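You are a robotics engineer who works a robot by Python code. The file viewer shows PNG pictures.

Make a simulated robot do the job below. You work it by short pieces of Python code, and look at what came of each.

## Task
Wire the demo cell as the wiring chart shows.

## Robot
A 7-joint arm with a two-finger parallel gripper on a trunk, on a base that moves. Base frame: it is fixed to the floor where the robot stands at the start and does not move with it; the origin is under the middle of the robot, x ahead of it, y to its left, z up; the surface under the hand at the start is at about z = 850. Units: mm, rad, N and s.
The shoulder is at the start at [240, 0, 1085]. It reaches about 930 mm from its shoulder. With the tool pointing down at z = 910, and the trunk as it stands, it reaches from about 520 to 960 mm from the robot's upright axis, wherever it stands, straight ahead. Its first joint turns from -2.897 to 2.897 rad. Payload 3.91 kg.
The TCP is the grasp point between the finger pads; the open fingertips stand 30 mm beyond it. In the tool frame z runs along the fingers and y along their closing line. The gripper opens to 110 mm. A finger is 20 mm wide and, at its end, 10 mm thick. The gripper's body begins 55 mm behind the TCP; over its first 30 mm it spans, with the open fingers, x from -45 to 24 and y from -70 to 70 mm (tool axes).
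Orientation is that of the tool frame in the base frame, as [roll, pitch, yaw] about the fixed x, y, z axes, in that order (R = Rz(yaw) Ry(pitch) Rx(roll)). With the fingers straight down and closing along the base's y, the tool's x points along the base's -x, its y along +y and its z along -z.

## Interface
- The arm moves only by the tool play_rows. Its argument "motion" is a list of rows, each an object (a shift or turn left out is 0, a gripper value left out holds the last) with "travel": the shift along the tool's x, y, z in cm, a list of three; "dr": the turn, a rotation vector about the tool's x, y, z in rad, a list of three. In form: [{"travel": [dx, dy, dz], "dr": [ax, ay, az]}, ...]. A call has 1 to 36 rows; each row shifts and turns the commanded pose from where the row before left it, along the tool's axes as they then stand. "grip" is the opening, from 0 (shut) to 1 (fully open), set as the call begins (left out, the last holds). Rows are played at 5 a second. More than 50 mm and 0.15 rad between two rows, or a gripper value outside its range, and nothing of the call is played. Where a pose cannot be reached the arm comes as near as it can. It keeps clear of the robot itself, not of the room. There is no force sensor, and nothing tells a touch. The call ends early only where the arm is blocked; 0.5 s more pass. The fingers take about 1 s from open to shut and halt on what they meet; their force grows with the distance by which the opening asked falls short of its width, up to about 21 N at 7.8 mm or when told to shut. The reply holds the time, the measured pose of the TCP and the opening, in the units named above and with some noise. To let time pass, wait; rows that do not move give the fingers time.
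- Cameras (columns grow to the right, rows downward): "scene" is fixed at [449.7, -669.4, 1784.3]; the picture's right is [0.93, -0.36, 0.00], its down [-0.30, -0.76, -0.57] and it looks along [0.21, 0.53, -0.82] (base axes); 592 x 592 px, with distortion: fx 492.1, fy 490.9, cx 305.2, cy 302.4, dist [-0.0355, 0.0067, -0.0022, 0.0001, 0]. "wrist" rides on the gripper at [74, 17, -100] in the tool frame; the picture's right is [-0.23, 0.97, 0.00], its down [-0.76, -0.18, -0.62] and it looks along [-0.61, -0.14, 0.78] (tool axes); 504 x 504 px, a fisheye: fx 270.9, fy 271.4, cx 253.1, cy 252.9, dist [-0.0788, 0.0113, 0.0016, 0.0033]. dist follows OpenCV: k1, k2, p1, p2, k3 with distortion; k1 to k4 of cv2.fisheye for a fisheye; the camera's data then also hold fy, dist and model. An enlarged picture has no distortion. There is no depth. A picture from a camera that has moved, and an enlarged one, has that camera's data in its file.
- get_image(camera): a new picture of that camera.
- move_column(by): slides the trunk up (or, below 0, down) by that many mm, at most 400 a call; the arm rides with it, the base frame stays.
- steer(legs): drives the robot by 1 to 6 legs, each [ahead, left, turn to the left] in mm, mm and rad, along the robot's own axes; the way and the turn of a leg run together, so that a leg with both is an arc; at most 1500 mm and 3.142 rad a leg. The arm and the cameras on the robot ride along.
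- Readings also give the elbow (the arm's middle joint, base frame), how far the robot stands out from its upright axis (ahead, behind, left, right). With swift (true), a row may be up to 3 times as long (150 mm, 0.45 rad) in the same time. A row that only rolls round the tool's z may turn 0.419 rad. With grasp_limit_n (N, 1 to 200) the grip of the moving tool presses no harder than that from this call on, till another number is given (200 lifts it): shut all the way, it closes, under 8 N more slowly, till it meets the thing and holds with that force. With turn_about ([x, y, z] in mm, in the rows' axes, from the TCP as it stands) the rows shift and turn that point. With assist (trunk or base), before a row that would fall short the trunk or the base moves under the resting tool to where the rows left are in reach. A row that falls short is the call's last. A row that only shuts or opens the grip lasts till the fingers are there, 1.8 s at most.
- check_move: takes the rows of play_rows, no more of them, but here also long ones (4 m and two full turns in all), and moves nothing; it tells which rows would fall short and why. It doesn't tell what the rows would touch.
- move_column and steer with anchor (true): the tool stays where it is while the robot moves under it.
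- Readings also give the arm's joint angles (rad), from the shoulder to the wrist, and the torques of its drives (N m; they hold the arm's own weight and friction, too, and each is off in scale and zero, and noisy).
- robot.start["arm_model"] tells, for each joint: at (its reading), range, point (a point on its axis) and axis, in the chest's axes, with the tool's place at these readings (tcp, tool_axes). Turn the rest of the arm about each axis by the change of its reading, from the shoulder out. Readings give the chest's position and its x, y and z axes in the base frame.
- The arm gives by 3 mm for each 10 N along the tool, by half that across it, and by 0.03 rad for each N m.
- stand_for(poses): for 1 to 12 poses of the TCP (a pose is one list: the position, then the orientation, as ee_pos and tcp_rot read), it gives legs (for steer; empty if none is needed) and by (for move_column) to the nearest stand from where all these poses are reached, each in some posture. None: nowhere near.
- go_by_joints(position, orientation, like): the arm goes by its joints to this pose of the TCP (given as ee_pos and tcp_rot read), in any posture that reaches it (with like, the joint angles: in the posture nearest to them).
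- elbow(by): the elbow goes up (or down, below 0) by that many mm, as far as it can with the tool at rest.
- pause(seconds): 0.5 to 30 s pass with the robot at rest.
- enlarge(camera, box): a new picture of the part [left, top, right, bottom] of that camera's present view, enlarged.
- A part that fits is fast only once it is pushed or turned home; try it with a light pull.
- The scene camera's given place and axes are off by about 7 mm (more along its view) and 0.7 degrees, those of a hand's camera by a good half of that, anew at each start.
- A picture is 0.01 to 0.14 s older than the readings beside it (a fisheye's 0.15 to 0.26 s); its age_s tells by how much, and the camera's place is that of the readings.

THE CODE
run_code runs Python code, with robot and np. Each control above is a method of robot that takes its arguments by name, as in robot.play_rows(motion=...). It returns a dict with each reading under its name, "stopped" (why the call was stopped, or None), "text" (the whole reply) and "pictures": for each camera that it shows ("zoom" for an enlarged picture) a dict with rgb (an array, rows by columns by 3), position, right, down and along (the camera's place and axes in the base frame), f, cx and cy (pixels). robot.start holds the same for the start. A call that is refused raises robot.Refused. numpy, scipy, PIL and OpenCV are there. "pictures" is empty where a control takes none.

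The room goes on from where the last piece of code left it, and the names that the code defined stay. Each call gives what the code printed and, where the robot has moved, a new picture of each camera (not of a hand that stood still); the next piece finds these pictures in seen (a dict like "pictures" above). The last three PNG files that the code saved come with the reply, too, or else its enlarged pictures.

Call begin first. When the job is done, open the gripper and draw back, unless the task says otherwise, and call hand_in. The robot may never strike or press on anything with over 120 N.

Request:
begin()

```text
The code runs in /workdir/runs/start0.
time: 0.0
ee_pos: [492.1, -257.3, 1142.9]
tcp_rot: [3.141, 0.0, -3.141]
grip_width: 110.1
joint angles: [-0.262, 1.834, 0.988, 2.009, 1.051, 1.951, 1.213]
joint torques: [-0.65, 16.37, -7.47, -1.79, -0.21, -0.12, 0.06]
elbow: [577.5, 57.5, 1195.0]
trunk travel left (down, up): [-600.0, 82.0]
robot x, y, heading: [2.1, 5.4, -0.004]
stands out: [651.0, 340.0, 340.0, 340.0]
chest position: [139.6, -0.5, 1084.1]
chest axes: [[1.0, 0.0, 0.0], [0.0, 1.0, 0.0], [0.0, 0.0, 1.0]]
at 0 s; pictures: scene, wrist
```

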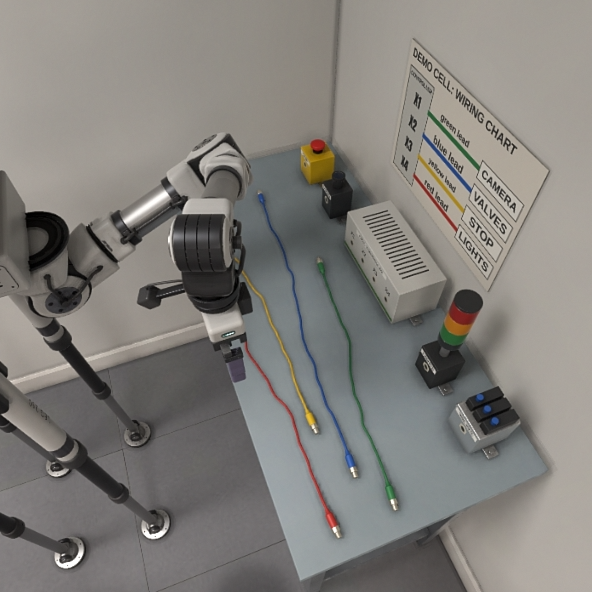

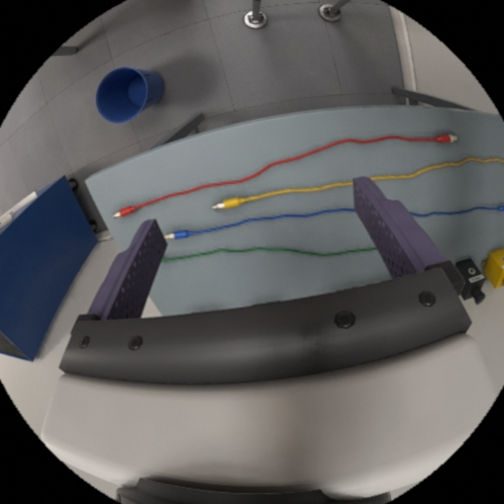

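```python
import cv2
from PIL import Image
print(robot.start.keys())
print(robot.start['arm_model'])
for k,v in robot.start['pictures'].items():
    print(k,{a:b for a,b in v.items() if a!='rgb'})
r=robot.enlarge(camera='scene',box=[380,30,570,300])
r=robot.enlarge(camera='scene',box=[320,180,470,330])
r=robot.enlarge(camera='scene',box=[390,320,540,470])
```

```text
dict_keys(['stopped', 'text', 'time', 'ee_pos', 'tcp_rot', 'grip_width', 'joint angles', 'joint torques', 'elbow', 'trunk travel left (down, up)', 'robot x, y, heading', 'stands out', 'chest position', 'chest axes', 'pictures', 'arm_model'])
{'at': [-0.26232, 1.83417, 0.98716, 2.0087, 1.05051, 1.9511, 1.21283], 'range': [[-2.86234, 2.86234], [-1.15192, 2.16421], [-2.56563, 2.56563], [0.03491, 2.56563], [-2.86234, 2.86234], [-2.00713, 2.00713], [-3.00197, 3.00197]], 'point': [[100.0, 0.0, 100.0], [100.0, 0.0, 0.0], [200.7, 27.0, 28.1], [438.4, 60.4, 112.5], [432.0, -44.4, 171.6], [352.4, -257.3, 262.5], [352.4, -257.3, 192.5]], 'axis': [[0.0, 0.0, -1.0], [0.2593, -0.9658, 0.0], [0.9325, 0.2504, 0.2604], [0.3527, -0.4759, -0.8057], [-0.325, -0.8697, 0.3714], [0.9367, -0.3501, -0.0001], [-0.0001, -0.0001, -1.0]], 'slides': [False, False, False, False, False, False, False], 'tcp': [352.4, -257.4, 57.5], 'tool_axes': [[-1.0, -0.0004, 0.0001], [-0.0004, 1.0, -0.0001], [-0.0001, -0.0001, -1.0]]}
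scene {'position': array([ 449.7, -669.4, 1784.3]), 'right': array([ 0.9315, -0.3638,  0.    ]), 'down': array([-0.2981, -0.7634, -0.5731]), 'along': array([ 0.2084,  0.5338, -0.8195]), 'f': 492.1, 'cx': 305.2, 'cy': 302.4, 'fy': 490.9, 'dist': array([-0.0355,  0.0067, -0.0022,  0.0001,  0.    ]), 'model': 'radial', 'age_s': 0.049}
wrist {'position': array([ 417.9, -241.5, 1242.6]), 'right': array([ 0.2278,  0.9737, -0.0011]), 'down': array([ 0.7615, -0.1775,  0.6235]), 'along': array([ 0.6069, -0.1429, -0.7818]), 'f': 270.9, 'cx': 253.1, 'cy': 252.9, 'fy': 271.4, 'dist': array([-0.0788,  0.0113,  0.0016,  0.0033]), 'model': 'fisheye', 'age_s': 0.197}
at 0 s; pictures: 002_zoom.png, 003_zoom.png, 004_zoom.png
```

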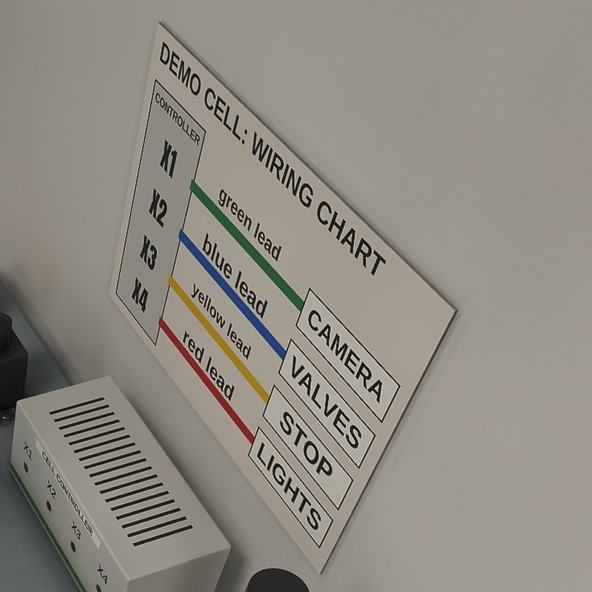

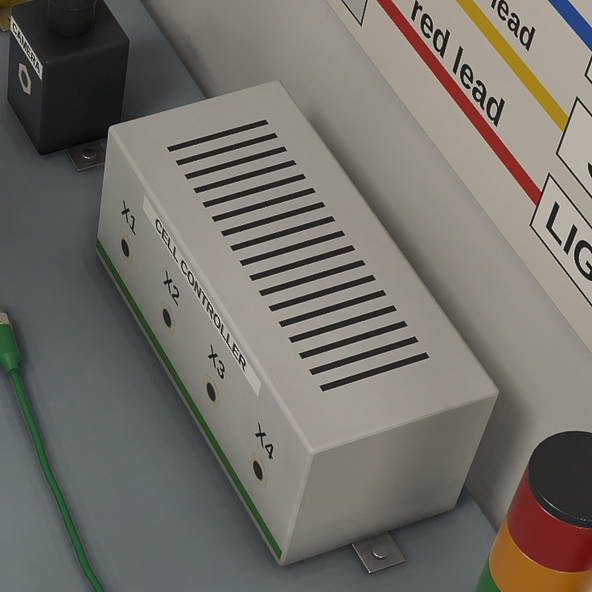

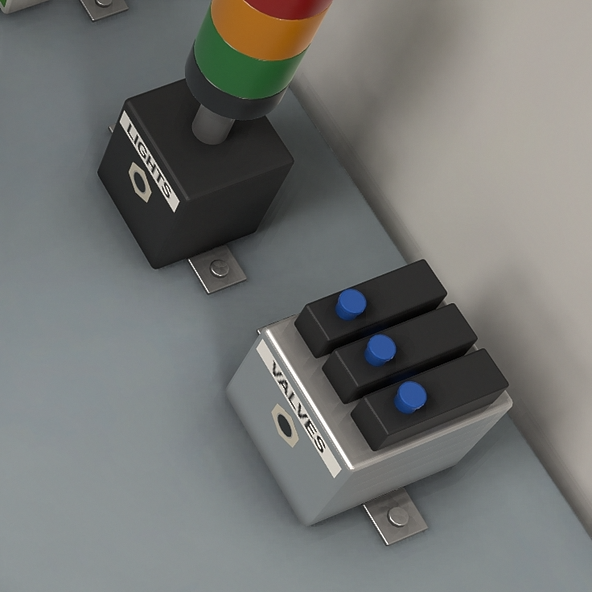

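```python
r=robot.enlarge(camera='scene',box=[280,125,380,225])
r=robot.enlarge(camera='scene',box=[290,400,430,540])
r=robot.enlarge(camera='scene',box=[230,180,340,290])
print({a:b for a,b in r['pictures']['zoom'].items() if a!='rgb'})
```

```text
{'position': array([ 449.7, -669.4, 1784.3]), 'right': array([ 0.9315, -0.3638,  0.    ]), 'down': array([-0.2981, -0.7634, -0.5731]), 'along': array([ 0.2084,  0.5338, -0.8195]), 'f': 2637.1, 'cx': 404.5, 'cy': 658.3, 'age_s': 0.049}
at 0 s; pictures: 005_zoom.png, 006_zoom.png, 007_zoom.png
```

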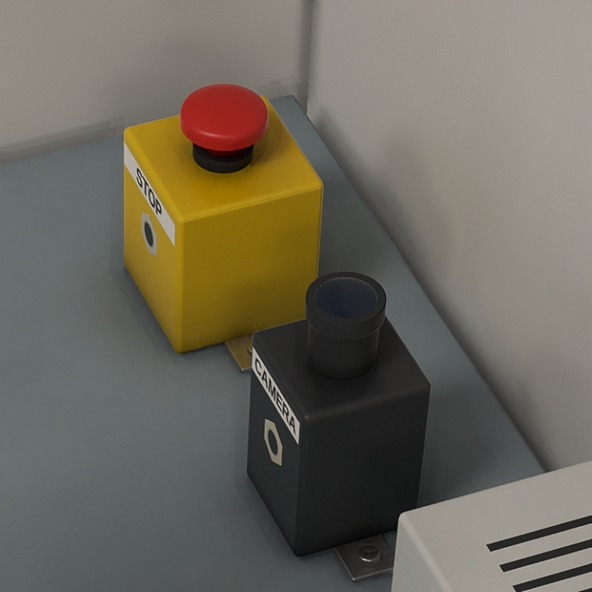

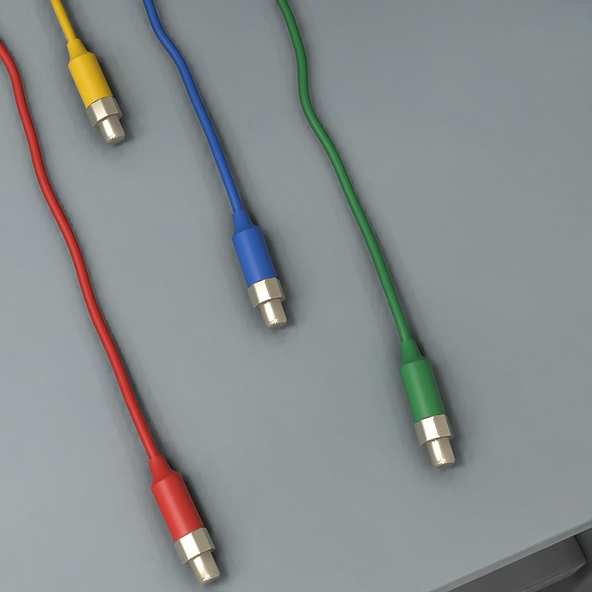

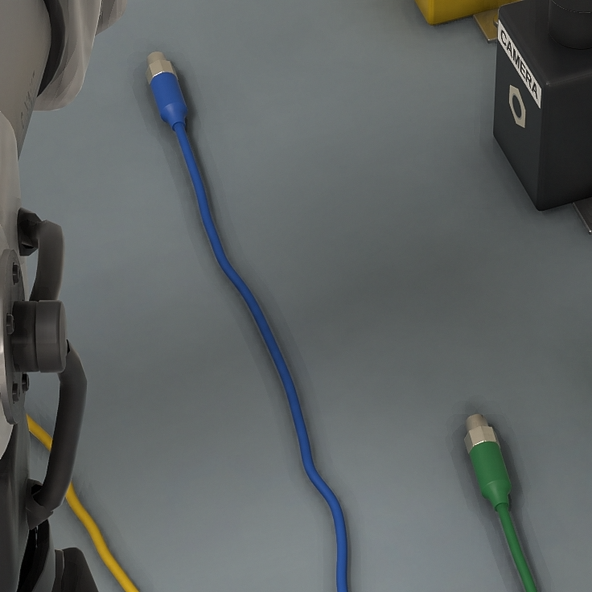

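```python
from scipy.spatial.transform import Rotation as Rot
np.set_printoptions(precision=3,suppress=True,linewidth=150)
def cam_R(p): return np.array([p['right'],p['down'],p['along']]).T
def Kof(p): return np.array([[p['f'],0,p['cx']],[0,p.get('fy',p['f']),p['cy']],[0,0,1.]])
def ray(p,u,v):
    pt=np.array([[[u,v]]],float); K=Kof(p)
    m=p.get('model')
    if m=='fisheye': x,y=cv2.fisheye.undistortPoints(pt,K,np.array(p['dist'],float))[0,0]
    elif m=='radial': x,y=cv2.undistortPoints(pt,K,np.array(p['dist'],float))[0,0]
    else: x,y=(u-p['cx'])/p['f'],(v-p['cy'])/p.get('fy',p['f'])
    d=cam_R(p)@np.array([x,y,1.]); return np.array(p['position'],float),d/np.linalg.norm(d)
def onz(p,u,v,z):
    o,d=ray(p,u,v); return o+d*(z-o[2])/d[2]
def onx(p,u,v,x):
    o,d=ray(p,u,v); return o+d*(x-o[0])/d[0]
def proj(p,X):
    X=np.atleast_2d(np.array(X,float)); Xc=(X-p['position'])@cam_R(p); K=Kof(p); m=p.get('model')
    if m=='fisheye': uv=cv2.fisheye.projectPoints(Xc[None].copy(),np.zeros(3),np.zeros(3),K,np.array(p['dist'],float))[0][0]
    elif m=='radial': uv=cv2.projectPoints(Xc,np.zeros(3),np.zeros(3),K,np.array(p['dist'],float))[0][:,0]
    else: uv=np.c_[Xc[:,0]/Xc[:,2]*p['f']+p['cx'],Xc[:,1]/Xc[:,2]*p.get('fy',p['f'])+p['cy']]
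    return uv
def tri(obs):
    A=np.zeros((3,3));b=np.zeros(3)
    rs=[ray(*o) for o in obs]
    for o,d in rs:
        M=np.eye(3)-np.outer(d,d);A+=M;b+=M@o
    X=np.linalg.solve(A,b)
    return X,[float(np.linalg.norm((np.eye(3)-np.outer(d,d))@(X-o))) for o,d in rs]
S0=robot.start['pictures']['scene']; W0=robot.start['pictures']['wrist']
for n,(u,v) in dict(red_tip=(338,537),yel_tip=(317,433),blue_tip=(356,477),green_tip=(396,510),green_far=(319,257),blue_far=(260,191),corner1=(301,579),corner2=(548,470),corner3=(329,142),ctrlA=(392,323),ctrlB=(345,243),valvesA=(467,453),valvesB=(448,419),lightsA=(429,388),lightsB=(416,364),camA=(331,218),stopA=(311,184)).items():
    print(n,onz(S0,u,v,850 if 'tip' not in n else 857))
for n,(u,v) in dict(red_tip=(114,216),red_far=(458,138),yel_tip=(214,207),blue_tip=(164,237),corner=(86,178)).items():
    print(n,onz(W0,u,v,857))
print(tri([(S0,338,537),(W0,114,216)]),tri([(S0,317,433),(W0,214,207)]),tri([(S0,301,579),(W0,86,178)]))
```

```text
red_tip [ 557.118 -550.729  857.   ]
yel_tip [ 593.82  -363.286  857.   ]
blue_tip [ 629.19 -468.06  857.  ]
green_tip [ 671.396 -547.575  857.   ]
green_far [769.148  54.842 850.   ]
blue_far [707.778 334.308 850.   ]
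corner1 [ 474.005 -587.623  850.   ]
corner2 [ 973.479 -589.623  850.   ]
corner3 [968.803 463.123 850.   ]
ctrlA [ 848.804 -184.97   850.   ]
ctrlB [848.016  73.798 850.   ]
valvesA [ 847.826 -503.844  850.   ]
valvesB [ 849.141 -430.151  850.   ]
lightsA [ 847.229 -356.498  850.   ]
lightsB [ 849.078 -296.945  850.   ]
camA [849.485 167.701 850.   ]
stopA [849.247 309.483 850.   ]
red_tip [ 574.435 -541.985  857.   ]
red_far [542.088 111.561 857.   ]
yel_tip [ 609.488 -352.386  857.   ]
blue_tip [ 644.404 -461.602  857.   ]
corner [ 483.423 -563.473  857.   ]
(array([ 566.708, -547.14 ,  852.649]), [9.473497823488694, 9.473497823488968]) (array([ 602.451, -356.958,  853.206]), [9.103144556834243, 9.10314455683418]) (array([ 481.037, -585.016,  832.166]), [6.646047579675172, 6.646047579675238])
at 0 s; pictures: none, as the robot has not moved
```

```python
import time
L=[]
for i in range(8):
    r=robot.pause(seconds=0.5); L.append(list(r['ee_pos'])+list(r['tcp_rot']))
print(np.array(L)); print(r['text'])
r=robot.get_image(camera='wrist'); print(r.keys()); print(r['text'])
r=robot.enlarge(camera='wrist',box=[100,150,300,350]); print(r.keys()); print({a:b for a,b in r['pictures']['zoom'].items() if a!='rgb'})
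def Rtool(yaw,tilt):
    # yaw: heading of the plug (tool -x) in base; tilt: fingers lean toward that heading
    R0=np.array([[-1,0,0],[0,1,0],[0,0,-1.]])
    return Rot.from_euler('z',yaw).as_matrix()@Rot.from_euler('y',-tilt).as_matrix()@R0
print(Rtool(0,0.4))
def pose6(p,R): return [float(x) for x in p]+[float(x) for x in Rot.from_matrix(R).as_euler('xyz')]
P=[pose6([820,y,915],Rtool(0,0.4)) for y in (-467,-327,-140,30,195,340)]
print(robot.stand_for(poses=P)['text'])
P=[pose6([680,-500,880],Rtool(-np.pi/2,0.4)),pose6([570,-500,880],Rtool(-np.pi/2,0.4)),pose6([610,-310,880],Rtool(-np.pi/2,0.4)),pose6([770,10,880],Rtool(np.pi/2,0.4)),pose6([710,290,880],Rtool(np.pi/2,0.4)),pose6([540,70,880],Rtool(np.pi/2,0.4)),pose6([560,300,880],Rtool(np.pi/2,0.4))]
for p in P: print(p,robot.stand_for(poses=[p])['text'])
```

```text
[[ 492.1   -257.2   1142.9      3.141    0.      -3.141]
 [ 492.1   -257.3   1142.9      3.141    0.      -3.141]
 [ 492.1   -257.3   1142.9      3.141    0.      -3.141]
 [ 492.1   -257.3   1142.9      3.141    0.      -3.141]
 [ 492.1   -257.3   1142.9      3.141    0.      -3.141]
 [ 492.1   -257.3   1142.9      3.141    0.      -3.141]
 [ 492.1   -257.3   1142.9      3.141    0.      -3.141]
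 [ 492.1   -257.3   1142.9      3.141    0.      -3.141]]
time: 4.1
ee_pos: [492.1, -257.3, 1142.9]
tcp_rot: [3.141, 0.0, -3.141]
grip_width: 110.1
joint angles: [-0.262, 1.834, 0.988, 2.009, 1.051, 1.951, 1.213]
joint torques: [-0.49, 16.27, -7.79, -1.76, -0.21, -0.09, 0.07]
elbow: [577.2, 58.7, 1197.4]
trunk travel left (down, up): [-600.0, 82.0]
robot x, y, heading: [2.1, 5.4, -0.004]
stands out: [651.0, 340.0, 340.0, 340.0]
chest position: [139.6, -0.5, 1084.1]
chest axes: [[1.0, 0.0, 0.0], [0.0, 1.0, 0.0], [0.0, 0.0, 1.0]]
dict_keys(['stopped', 'text', 'taken', 'pictures'])
taken
dict_keys(['stopped', 'text', '2.02 times; it has an f, cx and cy of its own', 'pictures'])
{'position': array([ 417.9, -241.5, 1242.6]), 'right': array([ 0.228,  0.974, -0.001]), 'down': array([ 0.761, -0.177,  0.624]), 'along': array([ 0.607, -0.143, -0.782]), 'f': 548.4, 'cx': 394.6, 'cy': 260.2, 'age_s': 0.218}
[[-0.921  0.     0.389]
 [ 0.     1.     0.   ]
 [-0.389  0.    -0.921]]
legs: [[75.0, -75.0, 0.0]]
by: 0.0
[680.0, -500.0, 880.0, 3.141592653589793, 0.3999999999999999, 1.5707963267948966] legs: [[75.0, 0.0, 0.0]]
by: 0.0
[570.0, -500.0, 880.0, 3.141592653589793, 0.3999999999999999, 1.5707963267948966] legs: []
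by: 0.0
[610.0, -310.0, 880.0, 3.141592653589793, 0.3999999999999999, 1.5707963267948966] legs: []
by: 0.0
[770.0, 10.0, 880.0, -3.141592653589793, 0.3999999999999999, -1.5707963267948966] legs: []
by: 0.0
[710.0, 290.0, 880.0, -3.141592653589793, 0.3999999999999999, -1.5707963267948966] legs: []
by: 0.0
[540.0, 70.0, 880.0, -3.141592653589793, 0.3999999999999999, -1.5707963267948966] legs: []
by: 0.0
[560.0, 300.0, 880.0, -3.141592653589793, 0.3999999999999999, -1.5707963267948966] legs: []
by: 0.0
at 4 s; pictures: scene, wrist, 017_zoom.png
```

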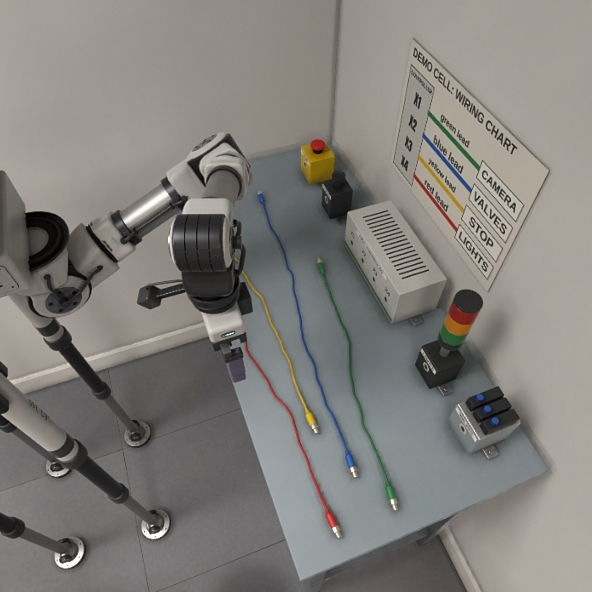

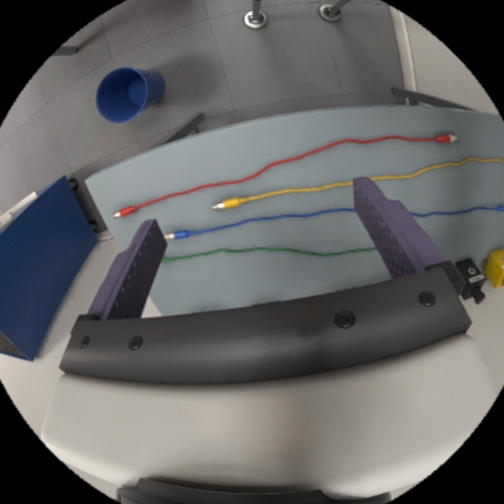

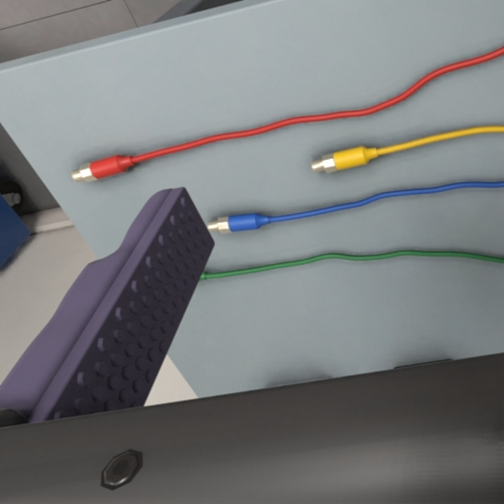

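```python
AM=robot.start['arm_model']
Q0=np.array(AM['at']);PT=np.array(AM['point']);AX=np.array(AM['axis']);AX/=np.linalg.norm(AX,axis=1)[:,None];RNG=np.array(AM['range'])
TCP0=np.array(AM['tcp']);TR0=np.array(AM['tool_axes']).T
def fk(q,chest=np.zeros(3),pts=False):
    R=np.eye(3);t=np.zeros(3);js=[]
    for i in range(7):
        js.append(R@PT[i]+t+chest)
        Ri=Rot.from_rotvec(AX[i]*(q[i]-Q0[i])).as_matrix(); ti=PT[i]-Ri@PT[i]
        t=R@ti+t;R=R@Ri
    p=R@TCP0+t+chest
    return (p,R@TR0,np.array(js)) if pts else (p,R@TR0)
print(fk(np.zeros(7),pts=True))
ST={'last':robot.pause(seconds=0.5)}
def cur():
    r=ST['last']; return np.array(r['ee_pos'],float),Rot.from_euler('xyz',r['tcp_rot']).as_matrix()
def rows_to(p0,R0,p1,R1,smm=30,srad=0.1):
    rv=Rot.from_matrix(R0.T@R1).as_rotvec(); d=np.array(p1,float)-p0
    n=int(max(1,np.ceil(np.linalg.norm(d)/smm),np.ceil(np.linalg.norm(rv)/srad)))
    rows=[];R=R0.copy();dR=Rot.from_rotvec(rv/n).as_matrix()
    for i in range(n):
        rows.append({'travel':[float(x) for x in R.T@d/n/10],'dr':[float(x) for x in rv/n]});R=R@dR
    return rows
def brief(r):
    return 't=%.1f pos=%s rot=%s w=%.1f q=%s elbow=%s stopped=%s'%(r['time'],r['ee_pos'],r['tcp_rot'],r['grip_width'],r['joint angles'],r['elbow'],r['stopped'])
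P=[pose6([820,y,915],Rtool(0,0.4)) for y in (-467,-140,340)]+[pose6([680,-500,880],Rtool(-np.pi/2,0.4)),pose6([570,-500,880],Rtool(-np.pi/2,0.4)),pose6([610,-310,880],Rtool(-np.pi/2,0.4)),pose6([770,10,880],Rtool(np.pi/2,0.4)),pose6([710,290,880],Rtool(np.pi/2,0.4)),pose6([540,70,880],Rtool(np.pi/2,0.4)),pose6([560,300,880],Rtool(np.pi/2,0.4))]
print(robot.stand_for(poses=P)['text'])
p0,R0=cur()
rows=rows_to(p0,R0,[700,-250,1020],Rtool(0,0.4))
print(robot.check_move(motion=rows)['text'])
```

```text
(array([ 100.022,   -0.075, -924.943]), array([[-1., -0.,  0.],
       [-0.,  1., -0.],
       [-0., -0., -1.]]), array([[ 100.   ,    0.   ,  100.   ],
       [ 100.   ,    0.   ,    0.   ],
       [  99.989,   -0.035, -107.977],
       [ 135.246,    0.014, -359.964],
       [  99.895,    0.01 , -475.146],
       [  99.951,    0.033, -719.943],
       [  99.977,    0.023, -789.943]]))
legs: [[225.0, -75.0, 0.0]]
by: -300.0
every row is in reach
at 5 s; pictures: scene, wrist
```

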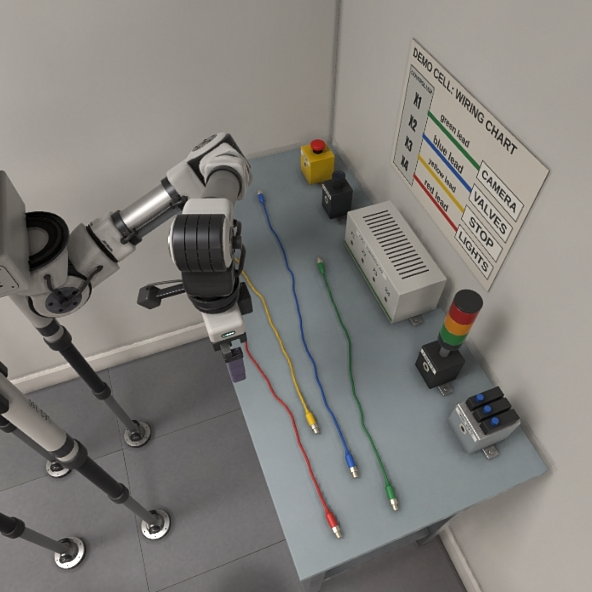

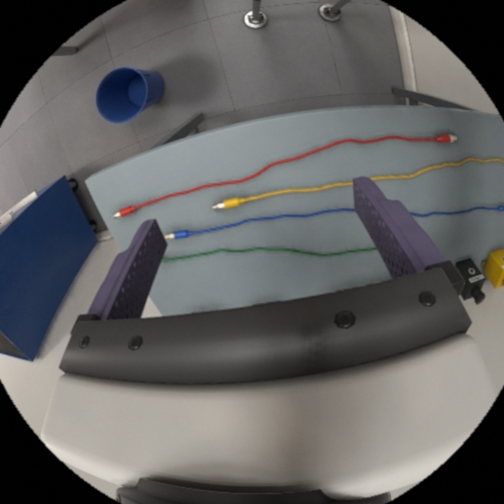

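```python
print(onz(S0,60,383,0),onz(S0,180,346,0))
CMD={}
def play(rows,**kw):
    out=None
    for i in range(0,len(rows),36):
        out=robot.play_rows(motion=rows[i:i+36],**kw); ST['last']=out
        if out['stopped']: print('STOPPED',out['stopped']); break
    return out
r=play(rows); print(r['text'])
```

```text
[-155.312  480.914    0.   ] [335.105 475.208  -0.   ]
time: 6.7
ee_pos: [700.8, -249.8, 1019.5]
tcp_rot: [3.136, 0.397, 3.136]
grip_width: 110.1
joint angles: [-0.41, 1.808, 1.412, 1.913, 1.691, 1.62, 1.637]
joint torques: [-0.87, 17.94, -9.35, -0.79, 0.49, -0.19, 0.02]
elbow: [575.0, 107.8, 1174.8]
joints allow a turn about the tool's z of: [1.222, -4.712]
trunk travel left (down, up): [-600.0, 82.0]
robot x, y, heading: [2.1, 5.4, -0.004]
stands out: [722.0, 340.0, 340.0, 340.0]
chest position: [139.7, -0.5, 1084.1]
chest axes: [[1.0, 0.0, -0.0002], [0.0, 1.0, 0.0], [0.0002, 0.0, 1.0]]
at 7 s; pictures: scene, wrist
```

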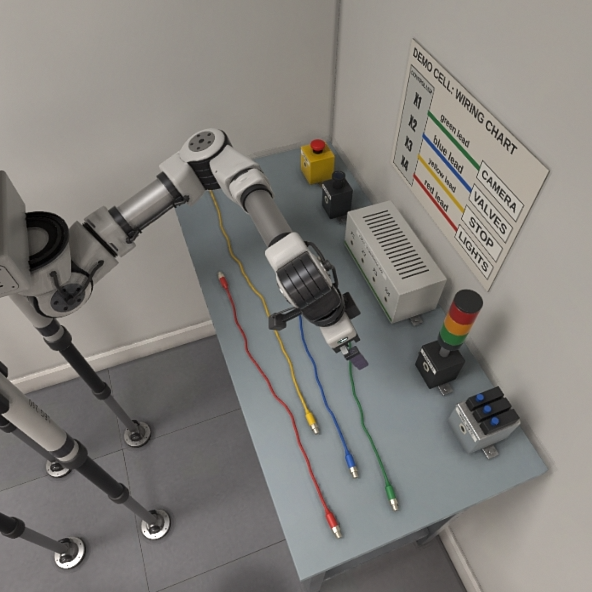

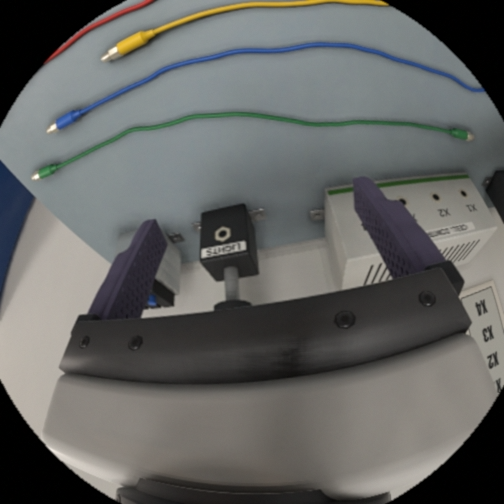

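```python
from scipy.optimize import least_squares
def ik(p,R,q3,chest,q0=None):
    if q0 is None: q0=np.array([-np.arctan2(p[1]-chest[1],p[0]-chest[0]-100)-0.5*np.sin(q3),1.8,q3,1.3,1.0*np.sin(q3),1.0,0.])
    idx=[0,1,3,4,5,6]
    def f(x):
        q=q0.copy();q[idx]=x;q[2]=q3
        pp,RR=fk(q,chest); return np.r_[(pp-p)/200,Rot.from_matrix(R.T@RR).as_rotvec()]
    s=least_squares(f,q0[idx]); q=q0.copy();q[idx]=s.x;q[2]=q3
    q=(q+np.pi)%(2*np.pi)-np.pi
    if q[5]<0:
        q[5]*=-1;q[4]+=np.pi;q[6]+=np.pi;q=(q+np.pi)%(2*np.pi)-np.pi
    mar=min((q-RNG[:,0]).min(),(RNG[:,1]-q).min())
    return q,np.linalg.norm(s.fun),mar,fk(q,chest,True)[2][3]
T={'valves':([820,-467,915],0),'lights':([820,-327,915],0),'X4':([820,-140,915],0),'X1':([820,30,915],0),'cam':([820,195,915],0),'stop':([820,340,915],0),'g-':([680,-500,880],-1),'r-':([570,-500,880],-1),'y-':([610,-310,880],-1),'g+':([770,10,880],1),'b+':([710,290,880],1),'r+':([540,70,880],1),'y+':([590,310,880],1)}
chest=np.array([139.6,-.5,1084+70])
for n,(p,s) in T.items():
    print(n)
    for q3 in (-0.8,0,0.5,1.0,1.4):
        q,e,m,el=ik(np.array(p,float),Rtool(s*np.pi/2,0.4),q3,chest)
        print('   ',np.round(q,2),'err %.3f mar %.2f'%(e,m),np.round(el))
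```

```text
valves
    [ 1.05  1.19 -0.8   0.84 -2.21  1.45  2.69] err 0.000 mar 0.31 [ 433. -286. 1044.]
    [ 0.75  1.08  0.    0.84 -2.87  1.62  2.45] err 0.000 mar -0.01 [ 484. -228. 1014.]
    [0.55 1.12 0.5  0.84 2.99 1.63 2.26] err 0.000 mar -0.13 [ 518. -192. 1026.]
    [0.4  1.26 1.   0.84 2.54 1.56 2.08] err 0.000 mar 0.32 [ 549. -163. 1061.]
    [ 0.97  1.53  1.4  -0.45  1.93  1.12  2.55] err 0.000 mar -0.49 [ 414. -318. 1147.]
lights
    [ 1.05  0.95 -0.8   1.38 -2.37  1.64  3.01] err 0.000 mar -0.01 [ 414. -256.  966.]
    [ 0.58  0.8   0.    1.38 -2.92  1.83  2.66] err 0.000 mar -0.06 [ 476. -154.  927.]
    [0.27 0.85 0.5  1.38 3.01 1.84 2.41] err 0.000 mar -0.15 [517. -94. 941.]
    [0.01 1.05 1.   1.38 2.6  1.75 2.14] err 0.000 mar 0.26 [561. -33. 992.]
    [-0.1   1.32  1.4   1.38  2.22  1.55  1.92] err 0.000 mar 0.45 [ 592.    1. 1072.]
X4
    [ 0.85  0.77 -0.8   1.72 -2.56  1.81 -2.96] err 0.000 mar 0.04 [ 436. -186.  914.]
    [ 0.27  0.61  0.    1.72 -3.03  1.95  2.93] err 0.000 mar -0.17 [467. -64. 880.]
    [-0.1   0.67  0.5   1.72  2.96  1.94  2.68] err 0.000 mar -0.10 [488.   8. 891.]
    [-0.43  0.88  1.    1.72  2.6   1.83  2.38] err 0.000 mar 0.18 [516.  92. 940.]
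    [-0.58  1.23  1.4   1.72  2.24  1.59  2.1 ] err 0.000 mar 0.42 [ 544.  157. 1039.]
X1
    [ 0.54  0.73 -0.8   1.8  -2.7   1.89 -2.69] err 0.000 mar 0.12 [ 475. -111.  903.]
    [-0.06  0.57  0.    1.8   3.12  1.97 -3.1 ] err 0.000 mar -0.25 [464.  13. 871.]
    [-0.45  0.63  0.5   1.8   2.85  1.93  2.95] err 0.000 mar 0.02 [461.  87. 881.]
    [-0.78  0.84  1.    1.8   2.51  1.8   2.66] err 0.000 mar 0.21 [460. 177. 929.]
    [-0.95  1.2   1.4   1.8   2.18  1.52  2.39] err 0.000 mar 0.49 [ 465.  254. 1031.]
cam
    [ 0.19  0.81 -0.8   1.65 -2.77  1.88 -2.42] err 0.000 mar 0.09 [518. -27. 925.]
    [-0.37  0.65  0.    1.65  2.99  1.93 -2.85] err 0.000 mar -0.13 [469.  89. 889.]
    [-0.73  0.71  0.5   1.65  2.7   1.86 -3.09] err 0.000 mar -0.08 [443. 160. 901.]
    [-1.04  0.92  1.    1.65  2.36  1.68  2.94] err 0.000 mar 0.06 [415. 242. 952.]
    [-1.19  1.25  1.4   1.65  2.04  1.39  2.73] err 0.000 mar 0.27 [ 400.  305. 1047.]
stop
    [-0.13  0.97 -0.8   1.34 -2.77  1.79 -2.24] err 0.000 mar 0.09 [545.  66. 972.]
    [-0.6   0.82  0.    1.34  2.91  1.82 -2.64] err 0.000 mar -0.05 [476. 161. 933.]
    [-0.9   0.88  0.5   1.34  2.57  1.73 -2.86] err 0.000 mar 0.14 [437. 221. 947.]
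    [-1.15  1.07  1.    1.34  2.2   1.53 -3.06] err 0.000 mar -0.06 [399. 284. 997.]
    [-1.26  1.33  1.4   1.34  1.86  1.28  3.09] err 0.000 mar -0.09 [ 380.  323. 1075.]
g-
    [ 1.22  0.93 -0.8   1.31 -2.85  1.79 -2.06] err 0.000 mar 0.01 [ 368. -275.  957.]
    [ 0.76  0.78  0.    1.31  2.85  1.79 -2.44] err 0.000 mar 0.01 [ 441. -192.  922.]
    [ 0.46  0.83  0.5   1.31  2.52  1.69 -2.64] err 0.000 mar 0.31 [ 489. -144.  935.]
    [ 0.22  1.02  1.    1.31  2.16  1.5  -2.83] err 0.000 mar 0.17 [542. -98. 981.]
    [ 0.11  1.27  1.4   1.31  1.83  1.26 -2.94] err 0.000 mar 0.06 [ 579.  -73. 1052.]
r-
    [ 1.47  0.74 -0.8   1.65 -2.92  1.91 -2.2 ] err 0.000 mar -0.05 [ 292. -257.  905.]
    [ 0.9   0.59  0.    1.65  2.88  1.91 -2.6 ] err 0.000 mar -0.02 [ 381. -181.  874.]
    [ 0.54  0.64  0.5   1.65  2.62  1.82 -2.81] err 0.000 mar 0.18 [ 437. -139.  885.]
    [ 0.23  0.84  1.    1.65  2.32  1.64 -3.04] err 0.000 mar -0.03 [507. -93. 928.]
    [0.08 1.16 1.4  1.65 2.01 1.36 3.06] err 0.000 mar -0.05 [ 568.  -62. 1016.]
y-
    [ 1.22  0.49 -0.8   2.01  3.13  2.19 -2.03] err 0.000 mar -0.27 [ 329. -172.  849.]
    [ 0.56  0.37  0.    2.01  2.74  2.13 -2.38] err 0.000 mar -0.12 [378. -86. 831.]
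    [ 0.13  0.41  0.5   2.01  2.55  2.05 -2.55] err 0.000 mar -0.04 [409. -40. 837.]
    [-0.26  0.59  1.    2.01  2.31  1.88 -2.76] err 0.000 mar 0.12 [455.  25. 865.]
    [-0.46  0.95  1.4   2.01  2.03  1.56 -2.98] err 0.000 mar 0.02 [521. 100. 951.]
g+
    [ 0.69  0.74 -0.8   1.64 -2.12  1.96  2.07] err 0.000 mar 0.04 [ 457. -148.  905.]
    [ 0.13  0.59  0.    1.64 -2.63  2.22  1.76] err 0.000 mar -0.22 [467. -30. 875.]
    [-0.23  0.64  0.5   1.65 -3.01  2.29  1.49] err 0.000 mar -0.29 [478.  39. 885.]
    [-0.54  0.84  1.    1.65  2.76  2.26  1.11] err 0.000 mar -0.25 [496. 120. 929.]
    [-0.69  1.16  1.4   1.65  2.26  2.06  0.78] err 0.000 mar -0.05 [ 518.  184. 1016.]
b+
    [ 0.16  0.69 -0.8   1.72 -2.29  1.84  2.54] err 0.000 mar 0.17 [489. -16. 893.]
    [-0.42  0.55  0.    1.72 -2.73  2.06  2.23] err 0.000 mar -0.05 [437.  88. 865.]
    [-0.8   0.6   0.5   1.72 -3.02  2.12  1.99] err 0.000 mar -0.16 [411. 151. 874.]
    [-1.13  0.8   1.    1.72  2.84  2.09  1.66] err 0.000 mar -0.08 [383. 231. 916.]
    [-1.28  1.13  1.4   1.72  2.39  1.91  1.33] err 0.000 mar 0.10 [ 366.  304. 1005.]
r+
    [ 0.81  0.1  -0.8   2.44 -2.42  2.38  2.13] err 0.000 mar -0.37 [300. -27. 798.]
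    [ 0.03  0.07  0.    2.44 -2.51  2.43  2.04] err 0.000 mar -0.42 [301.  -2. 798.]
    [-0.46  0.08  0.5   2.44 -2.56  2.45  1.99] err 0.000 mar -0.44 [301.  11. 798.]
    [-0.93  0.13  1.    2.44 -2.66  2.48  1.9 ] err 0.000 mar -0.48 [303.  35. 800.]
    [-1.27  0.32  1.4   2.44 -3.    2.55  1.57] err 0.000 mar -0.54 [309. 104. 815.]
y+
    [ 0.1   0.45 -0.8   2.07 -2.45  2.    2.68] err 0.000 mar 0.01 [420.   7. 841.]
    [-0.58  0.34  0.    2.07 -2.75  2.14  2.41] err 0.000 mar -0.13 [366.  83. 826.]
    [-1.02  0.37  0.5   2.07 -2.94  2.19  2.24] err 0.000 mar -0.18 [338. 127. 830.]
    [-1.41  0.54  1.    2.07  3.03  2.2   1.94] err 0.000 mar -0.19 [300. 194. 855.]
    [-1.63  0.91  1.4   2.07  2.56  2.06  1.51] err 0.000 mar -0.06 [258. 288. 937.]
at 7 s; pictures: none, as the robot has not moved
```

```python
def ik(p,R,q3,chest,q0=None):
    if q0 is None: q0=np.array([-np.arctan2(p[1]-chest[1],p[0]-chest[0]-100)-0.7*np.sin(q3),1.45-0.6*np.cos(q3),q3,1.4,1.5*np.sign(q3),1.3,0.])
    idx=[0,1,3,4,5,6]
    def f(x):
        q=q0.copy();q[idx]=x;q[2]=q3
        pp,RR=fk(q,chest); return np.r_[(pp-p)/200,Rot.from_matrix(R.T@RR).as_rotvec()]
    lo=np.full(6,-20.);hi=np.full(6,20.);lo[2]=0.3;hi[2]=3
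    s=least_squares(f,q0[idx],bounds=(lo,hi)); q=q0.copy();q[idx]=s.x;q[2]=q3
    q=(q+np.pi)%(2*np.pi)-np.pi
    if q[5]<0:
        q[5]*=-1;q[4]+=np.pi;q[6]+=np.pi;q=(q+np.pi)%(2*np.pi)-np.pi
    mar=min((q-RNG[:,0]).min(),(RNG[:,1]-q).min())
    return q,np.linalg.norm(s.fun),mar,fk(q,chest,True)[2][3]
chest=np.array([139.6,-.5,1084+70])
for n,(p,s) in T.items():
    print(n)
    for q3 in (-2.3,-1.9,-1.5,1.6,1.9,2.3):
        q,e,m,el=ik(np.array(p,float),Rtool(s*np.pi/2,0.4),q3,chest)
        print('   ',np.round(q,2),'err %.3f mar %.2f'%(e,m),np.round(el))
```

```text
valves
    [ 1.06  1.78 -2.3   0.84 -0.68  0.86  2.61] err 0.000 mar 0.27 [ 437. -299. 1207.]
    [ 1.15  1.63 -1.9   0.84 -1.14  1.    2.74] err 0.000 mar 0.26 [ 418. -315. 1166.]
    [ 1.17  1.46 -1.5   0.84 -1.56  1.17  2.78] err 0.000 mar 0.22 [ 411. -317. 1116.]
    [0.33 1.5  1.6  0.84 1.98 1.36 1.92] err 0.000 mar 0.65 [ 568. -150. 1129.]
    [0.35 1.63 1.9  0.84 1.69 1.23 1.88] err 0.000 mar 0.53 [ 566. -156. 1166.]
    [0.44 1.78 2.3  0.84 1.29 1.06 1.9 ] err 0.000 mar 0.27 [ 551. -176. 1207.]
lights
    [ 1.07  1.98 -2.3   1.38 -0.91  0.62  3.09] err 0.000 mar -0.09 [ 424. -287. 1275.]
    [ 1.23  1.73 -1.9   1.38 -1.4   0.88 -3.02] err 0.000 mar -0.02 [ 391. -326. 1199.]
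    [ 1.27  1.4  -1.5   1.38 -1.79  1.21 -3.03] err 0.000 mar -0.03 [ 379. -329. 1097.]
    [-0.12  1.49  1.6   1.38  2.03  1.41  1.83] err 0.000 mar 0.59 [ 600.    6. 1123.]
    [-0.07  1.73  1.9   1.38  1.76  1.18  1.75] err 0.000 mar 0.44 [ 598.   -8. 1199.]
    [0.08 1.98 2.3  1.38 1.4  0.89 1.75] err 0.000 mar 0.18 [ 576.  -54. 1275.]
X4
    [ 0.88  2.11 -2.3   1.72 -1.3   0.53 -2.48] err 0.000 mar 0.05 [ 465. -230. 1320.]
    [ 1.08  1.79 -1.9   1.72 -1.66  0.9  -2.43] err 0.000 mar 0.37 [ 436. -296. 1222.]
    [ 1.14  1.34 -1.5   1.72 -2.01  1.34 -2.56] err 0.000 mar 0.44 [ 419. -304. 1074.]
    [-0.6   1.46  1.6   1.72  2.05  1.39  1.98] err 0.000 mar 0.61 [ 555.  171. 1112.]
    [-0.53  1.79  1.9   1.72  1.8   1.07  1.85] err 0.000 mar 0.37 [ 561.  151. 1222.]
    [-0.33  2.11  2.3   1.72  1.5   0.7   1.81] err 0.000 mar 0.05 [ 551.   79. 1320.]
X1
    [ 0.56  2.14 -2.3   1.8  -1.5   0.61 -1.98] err 0.000 mar 0.02 [ 520. -147. 1329.]
    [ 0.78  1.81 -1.9   1.8  -1.79  1.   -2.02] err 0.000 mar 0.36 [ 514. -224. 1227.]
    [ 0.84  1.32 -1.5   1.8  -2.12  1.45 -2.21] err 0.000 mar 0.55 [ 499. -237. 1068.]
    [-0.96  1.45  1.6   1.8   2.    1.3   2.27] err 0.000 mar 0.70 [ 472.  273. 1109.]
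    [-0.9   1.81  1.9   1.8   1.76  0.96  2.15] err 0.000 mar 0.36 [ 485.  255. 1227.]
    [-0.69  2.14  2.3   1.8   1.46  0.57  2.12] err 0.000 mar 0.02 [ 500.  179. 1329.]
cam
    [ 0.21  2.09 -2.3   1.65 -1.48  0.76 -1.77] err 0.000 mar 0.08 [ 563.  -43. 1311.]
    [ 0.4   1.78 -1.9   1.65 -1.79  1.11 -1.79] err 0.000 mar 0.39 [ 579. -108. 1217.]
    [ 0.46  1.36 -1.5   1.65 -2.15  1.5  -1.96] err 0.000 mar 0.50 [ 571. -124. 1080.]
    [-1.2   1.46  1.6   1.65  1.86  1.19  2.65] err 0.000 mar 0.35 [ 401.  321. 1115.]
    [-1.15  1.78  1.9   1.65  1.6   0.88  2.59] err 0.000 mar 0.39 [ 416.  309. 1217.]
    [-0.96  2.09  2.3   1.65  1.19  0.53  2.69] err 0.000 mar 0.08 [ 449.  250. 1311.]
stop
    [-0.11  1.96 -2.3   1.34 -1.39  0.91 -1.75] err 0.000 mar 0.20 [ 576.   64. 1270.]
    [ 0.03  1.72 -1.9   1.34 -1.75  1.19 -1.75] err 0.000 mar 0.44 [ 598.   20. 1196.]
    [ 0.07  1.41 -1.5   1.34 -2.13  1.48 -1.87] err 0.000 mar 0.53 [ 597.    8. 1098.]
    [-1.27  1.49  1.6   1.34  1.68  1.12  3.06] err 0.000 mar -0.06 [ 379.  332. 1123.]
    [-1.23  1.72  1.9   1.34  1.37  0.89  3.07] err 0.000 mar -0.07 [ 391.  325. 1196.]
    [-1.08  1.96  2.3   1.34  0.88  0.63 -3.04] err 0.000 mar -0.03 [ 423.  289. 1270.]
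g-
    [ 1.24  1.89 -2.3   1.31 -1.47  0.97 -1.53] err 0.000 mar 0.27 [ 379. -322. 1243.]
    [ 1.38  1.64 -1.9   1.31 -1.83  1.26 -1.55] err 0.000 mar 0.52 [ 340. -348. 1169.]
    [ 1.42  1.34 -1.5   1.31 -2.21  1.53 -1.69] err 0.000 mar 0.48 [ 327. -342. 1075.]
    [ 0.1   1.42  1.6   1.31  1.64  1.11 -2.97] err 0.000 mar 0.03 [ 590.  -71. 1098.]
    [ 0.14  1.64  1.9   1.31  1.33  0.88 -2.94] err 0.000 mar 0.06 [ 591.  -84. 1169.]
    [ 0.29  1.89  2.3   1.31  0.81  0.63 -2.75] err 0.000 mar 0.25 [ 568. -124. 1244.]
r-
    [ 1.49  2.01 -2.3   1.65 -1.59  0.87 -1.43] err 0.000 mar 0.16 [ 293. -334. 1284.]
    [ 1.68  1.69 -1.9   1.65 -1.9   1.24 -1.5 ] err 0.000 mar 0.48 [ 232. -361. 1184.]
    [ 1.74  1.26 -1.5   1.65 -2.27  1.61 -1.71] err 0.000 mar 0.40 [ 217. -345. 1047.]
    [0.07 1.37 1.6  1.65 1.84 1.16 2.98] err 0.000 mar 0.02 [ 589.  -59. 1081.]
    [0.12 1.69 1.9  1.65 1.56 0.84 2.93] err 0.000 mar 0.07 [ 592.  -78. 1184.]
    [0.32 2.01 2.3  1.65 1.1  0.48 3.07] err 0.000 mar -0.07 [ 551. -130. 1284.]
y-
    [ 1.25  2.13 -2.3   2.01 -1.67  0.95 -0.88] err 0.000 mar 0.03 [ 364. -293. 1326.]
    [ 1.51  1.72 -1.9   2.01 -1.93  1.42 -0.99] err 0.000 mar 0.45 [ 295. -355. 1196.]
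    [ 1.59  1.09 -1.5   2.01 -2.39  1.94 -1.34] err 0.000 mar 0.06 [ 269. -322.  991.]
    [-0.48  1.25  1.6   2.01  1.85  1.28 -3.09] err 0.000 mar -0.09 [ 558.  127. 1040.]
    [-0.4   1.72  1.9   2.01  1.59  0.81  3.11] err 0.000 mar -0.11 [ 582.  107. 1196.]
    [-0.14  2.13  2.3   2.01  1.12  0.34 -2.98] err 0.000 mar 0.02 [ 557.   19. 1326.]
g+
    [ 0.72  2.   -2.3   1.64 -0.55  0.73  1.79] err 0.000 mar 0.16 [ 511. -202. 1284.]
    [ 0.91  1.69 -1.9   1.64 -1.11  1.    2.11] err 0.000 mar 0.48 [ 487. -263. 1184.]
    [ 0.96  1.26 -1.5   1.64 -1.56  1.42  2.22] err 0.000 mar 0.59 [ 465. -263. 1047.]
    [-0.71  1.37  1.6   1.65  2.02  1.88  0.66] err 0.000 mar 0.13 [ 531.  201. 1081.]
    [-0.65  1.69  1.9   1.65  1.7   1.57  0.57] err 0.000 mar 0.44 [ 546.  190. 1184.]
    [-0.46  2.    2.3   1.64  1.35  1.2   0.59] err 0.000 mar 0.16 [ 553.  124. 1284.]
b+
    [ 0.19  2.03 -2.3   1.72 -0.77  0.5   2.49] err 0.000 mar 0.13 [ 571.  -37. 1293.]
    [ 0.39  1.69 -1.9   1.72 -1.35  0.85  2.79] err 0.000 mar 0.21 [ 584. -107. 1187.]
    [ 0.45  1.24 -1.5   1.72 -1.76  1.31  2.8 ] err 0.000 mar 0.20 [ 561. -118. 1038.]
    [-1.3   1.35  1.6   1.72  2.16  1.74  1.17] err 0.000 mar 0.27 [ 368.  328. 1075.]
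    [-1.24  1.69  1.9   1.72  1.85  1.42  1.03] err 0.000 mar 0.47 [ 389.  327. 1187.]
    [-1.03  2.03  2.3   1.72  1.53  1.03  0.98] err 0.000 mar 0.13 [ 433.  272. 1293.]
r+
    [ 0.85  2.25 -2.3   2.44 -1.16  0.25  2.53] err 0.000 mar -0.09 [ 455. -204. 1362.]
    [ 1.21  1.66 -1.9   2.44 -1.61  0.92  2.75] err 0.000 mar 0.12 [ 398. -325. 1174.]
    [ 1.38  0.48 -1.5   2.44 -2.08  2.07  2.44] err 0.000 mar -0.06 [ 307. -159.  836.]
    [-1.32  0.73  1.6   2.44  2.58  2.46  0.89] err 0.000 mar -0.45 [333. 223. 885.]
    [-1.15  1.66  1.9   2.44  1.87  1.68  0.25] err 0.000 mar 0.12 [ 417.  314. 1174.]
    [-0.79  2.25  2.3   2.44  1.65  1.01  0.13] err 0.000 mar -0.09 [ 467.  189. 1362.]
y+
    [ 0.13  2.15 -2.3   2.07 -1.23  0.32  3.12] err 0.000 mar -0.12 [ 554.  -15. 1332.]
    [ 0.4   1.72 -1.9   2.07 -1.64  0.81 -3.04] err 0.000 mar -0.03 [ 582. -108. 1196.]
    [ 0.48  1.05 -1.5   2.07 -1.98  1.47  3.08] err 0.000 mar -0.07 [ 534. -116.  978.]
    [-1.65  1.22  1.6   2.07  2.28  1.85  1.25] err 0.000 mar 0.15 [ 247.  339. 1029.]
    [-1.56  1.72  1.9   2.07  1.95  1.42  0.99] err 0.000 mar 0.44 [ 276.  357. 1196.]
    [-1.3   2.15  2.3   2.07  1.7   0.94  0.86] err 0.000 mar 0.01 [ 350.  294. 1332.]
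at 7 s; pictures: none, as the robot has not moved
```

```python
def goto(p,R=None,smm=30,srad=0.1,fix=0,v=True,**kw):
    p0,R0=cur()
    if R is None: R=R0
    rows=rows_to(p0,R0,p,R,smm,srad)
    r=play(rows,**kw)
    for i in range(fix):
        p0,R0=cur()
        if np.linalg.norm(p0-p)<0.25 and np.linalg.norm(Rot.from_matrix(R0.T@R).as_rotvec())<0.003: break
        r=play(rows_to(p0,R0,p,R,smm,srad))
    if v: print(brief(r))
    return r
for i in range(2):
    r=play([{'travel':[0,0,0]}]); print(brief(r))
for i in range(3): goto([700,-250,1020],Rtool(0,0.4))
for i in range(3): goto([760,-60,960],Rtool(0,0.4))
print(onz(W0,130,110,0),onz(W0,150,88,0),onz(W0,97,240,0),onz(W0,67,178,0))
```

```text
t=7.0 pos=[700.6, -249.8, 1019.5] rot=[3.137, 0.397, 3.138] w=110.1 q=[-0.41, 1.808, 1.412, 1.915, 1.691, 1.618, 1.635] elbow=[575.0, 107.8, 1174.8] stopped=None
t=7.3 pos=[700.5, -249.8, 1019.7] rot=[3.137, 0.397, 3.138] w=110.1 q=[-0.41, 1.808, 1.412, 1.915, 1.691, 1.618, 1.635] elbow=[575.0, 107.8, 1174.8] stopped=None
t=7.9 pos=[700.6, -250.2, 1018.9] rot=[-3.132, 0.404, -3.139] w=110.1 q=[-0.415, 1.806, 1.408, 1.922, 1.698, 1.611, 1.628] elbow=[569.5, 107.6, 1178.0] stopped=None
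t=8.5 pos=[699.5, -249.8, 1021.5] rot=[3.137, 0.401, 3.138] w=110.1 q=[-0.41, 1.812, 1.41, 1.916, 1.689, 1.62, 1.632] elbow=[572.2, 106.6, 1176.3] stopped=None
t=9.1 pos=[699.8, -249.2, 1019.8] rot=[3.138, 0.397, -3.136] w=110.1 q=[-0.407, 1.812, 1.414, 1.913, 1.691, 1.621, 1.623] elbow=[574.1, 107.9, 1176.6] stopped=None
t=10.8 pos=[757.8, -60.9, 960.1] rot=[-3.141, 0.399, 3.138] w=110.1 q=[-0.873, 1.688, 1.468, 2.002, 1.784, 1.447, 1.993] elbow=[497.0, 252.8, 1127.3] stopped=None
t=11.4 pos=[761.6, -61.7, 959.5] rot=[3.14, 0.399, 3.14] w=110.1 q=[-0.866, 1.689, 1.47, 1.99, 1.784, 1.447, 1.997] elbow=[498.1, 248.7, 1128.1] stopped=None
t=12.0 pos=[760.8, -59.9, 960.1] rot=[-3.14, 0.407, -3.136] w=110.1 q=[-0.874, 1.689, 1.468, 2.0, 1.791, 1.445, 1.984] elbow=[493.9, 251.5, 1124.9] stopped=None
[ 383.966 -848.988    0.   ] [ 317.901 -713.03     0.   ] [ 1044.622 -1442.127     0.   ] [  570.533 -1425.187     0.   ]
at 12 s; pictures: scene, wrist
```

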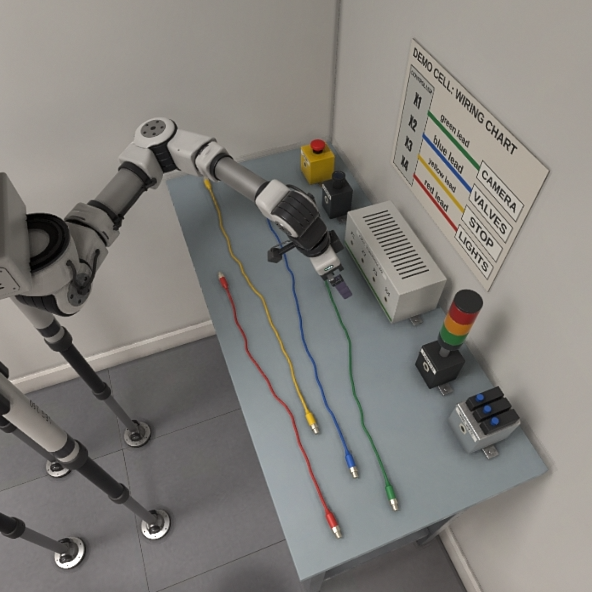

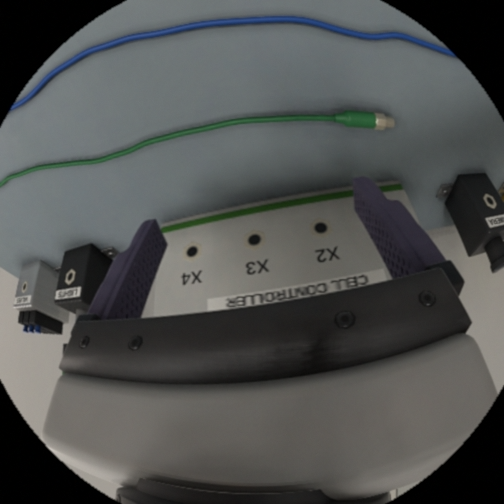

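```python
def zoom(cam,u,v,half):
    N=504 if cam=='wrist' else 592
    u=min(max(u,half),N-half);v=min(max(v,half),N-half)
    return robot.enlarge(camera=cam,box=[int(round(u-half)),int(round(v-half)),int(round(u+half)),int(round(v+half))])['pictures']['zoom']
z=zoom('wrist',255,240,42); z=zoom('wrist',365,121,45); z=zoom('scene',100,470,120)
for uv in [(137,433),(155,523),(58,465),(69,551)]: print(onz(S0,*uv,10))
```

```text
[ 98.713 158.353  10.   ]
[  96.231 -179.424   10.   ]
[-192.622  140.367   10.   ]
[-188.562 -165.45    10.   ]
at 12 s; pictures: 042_zoom.png, 043_zoom.png, 044_zoom.png
```

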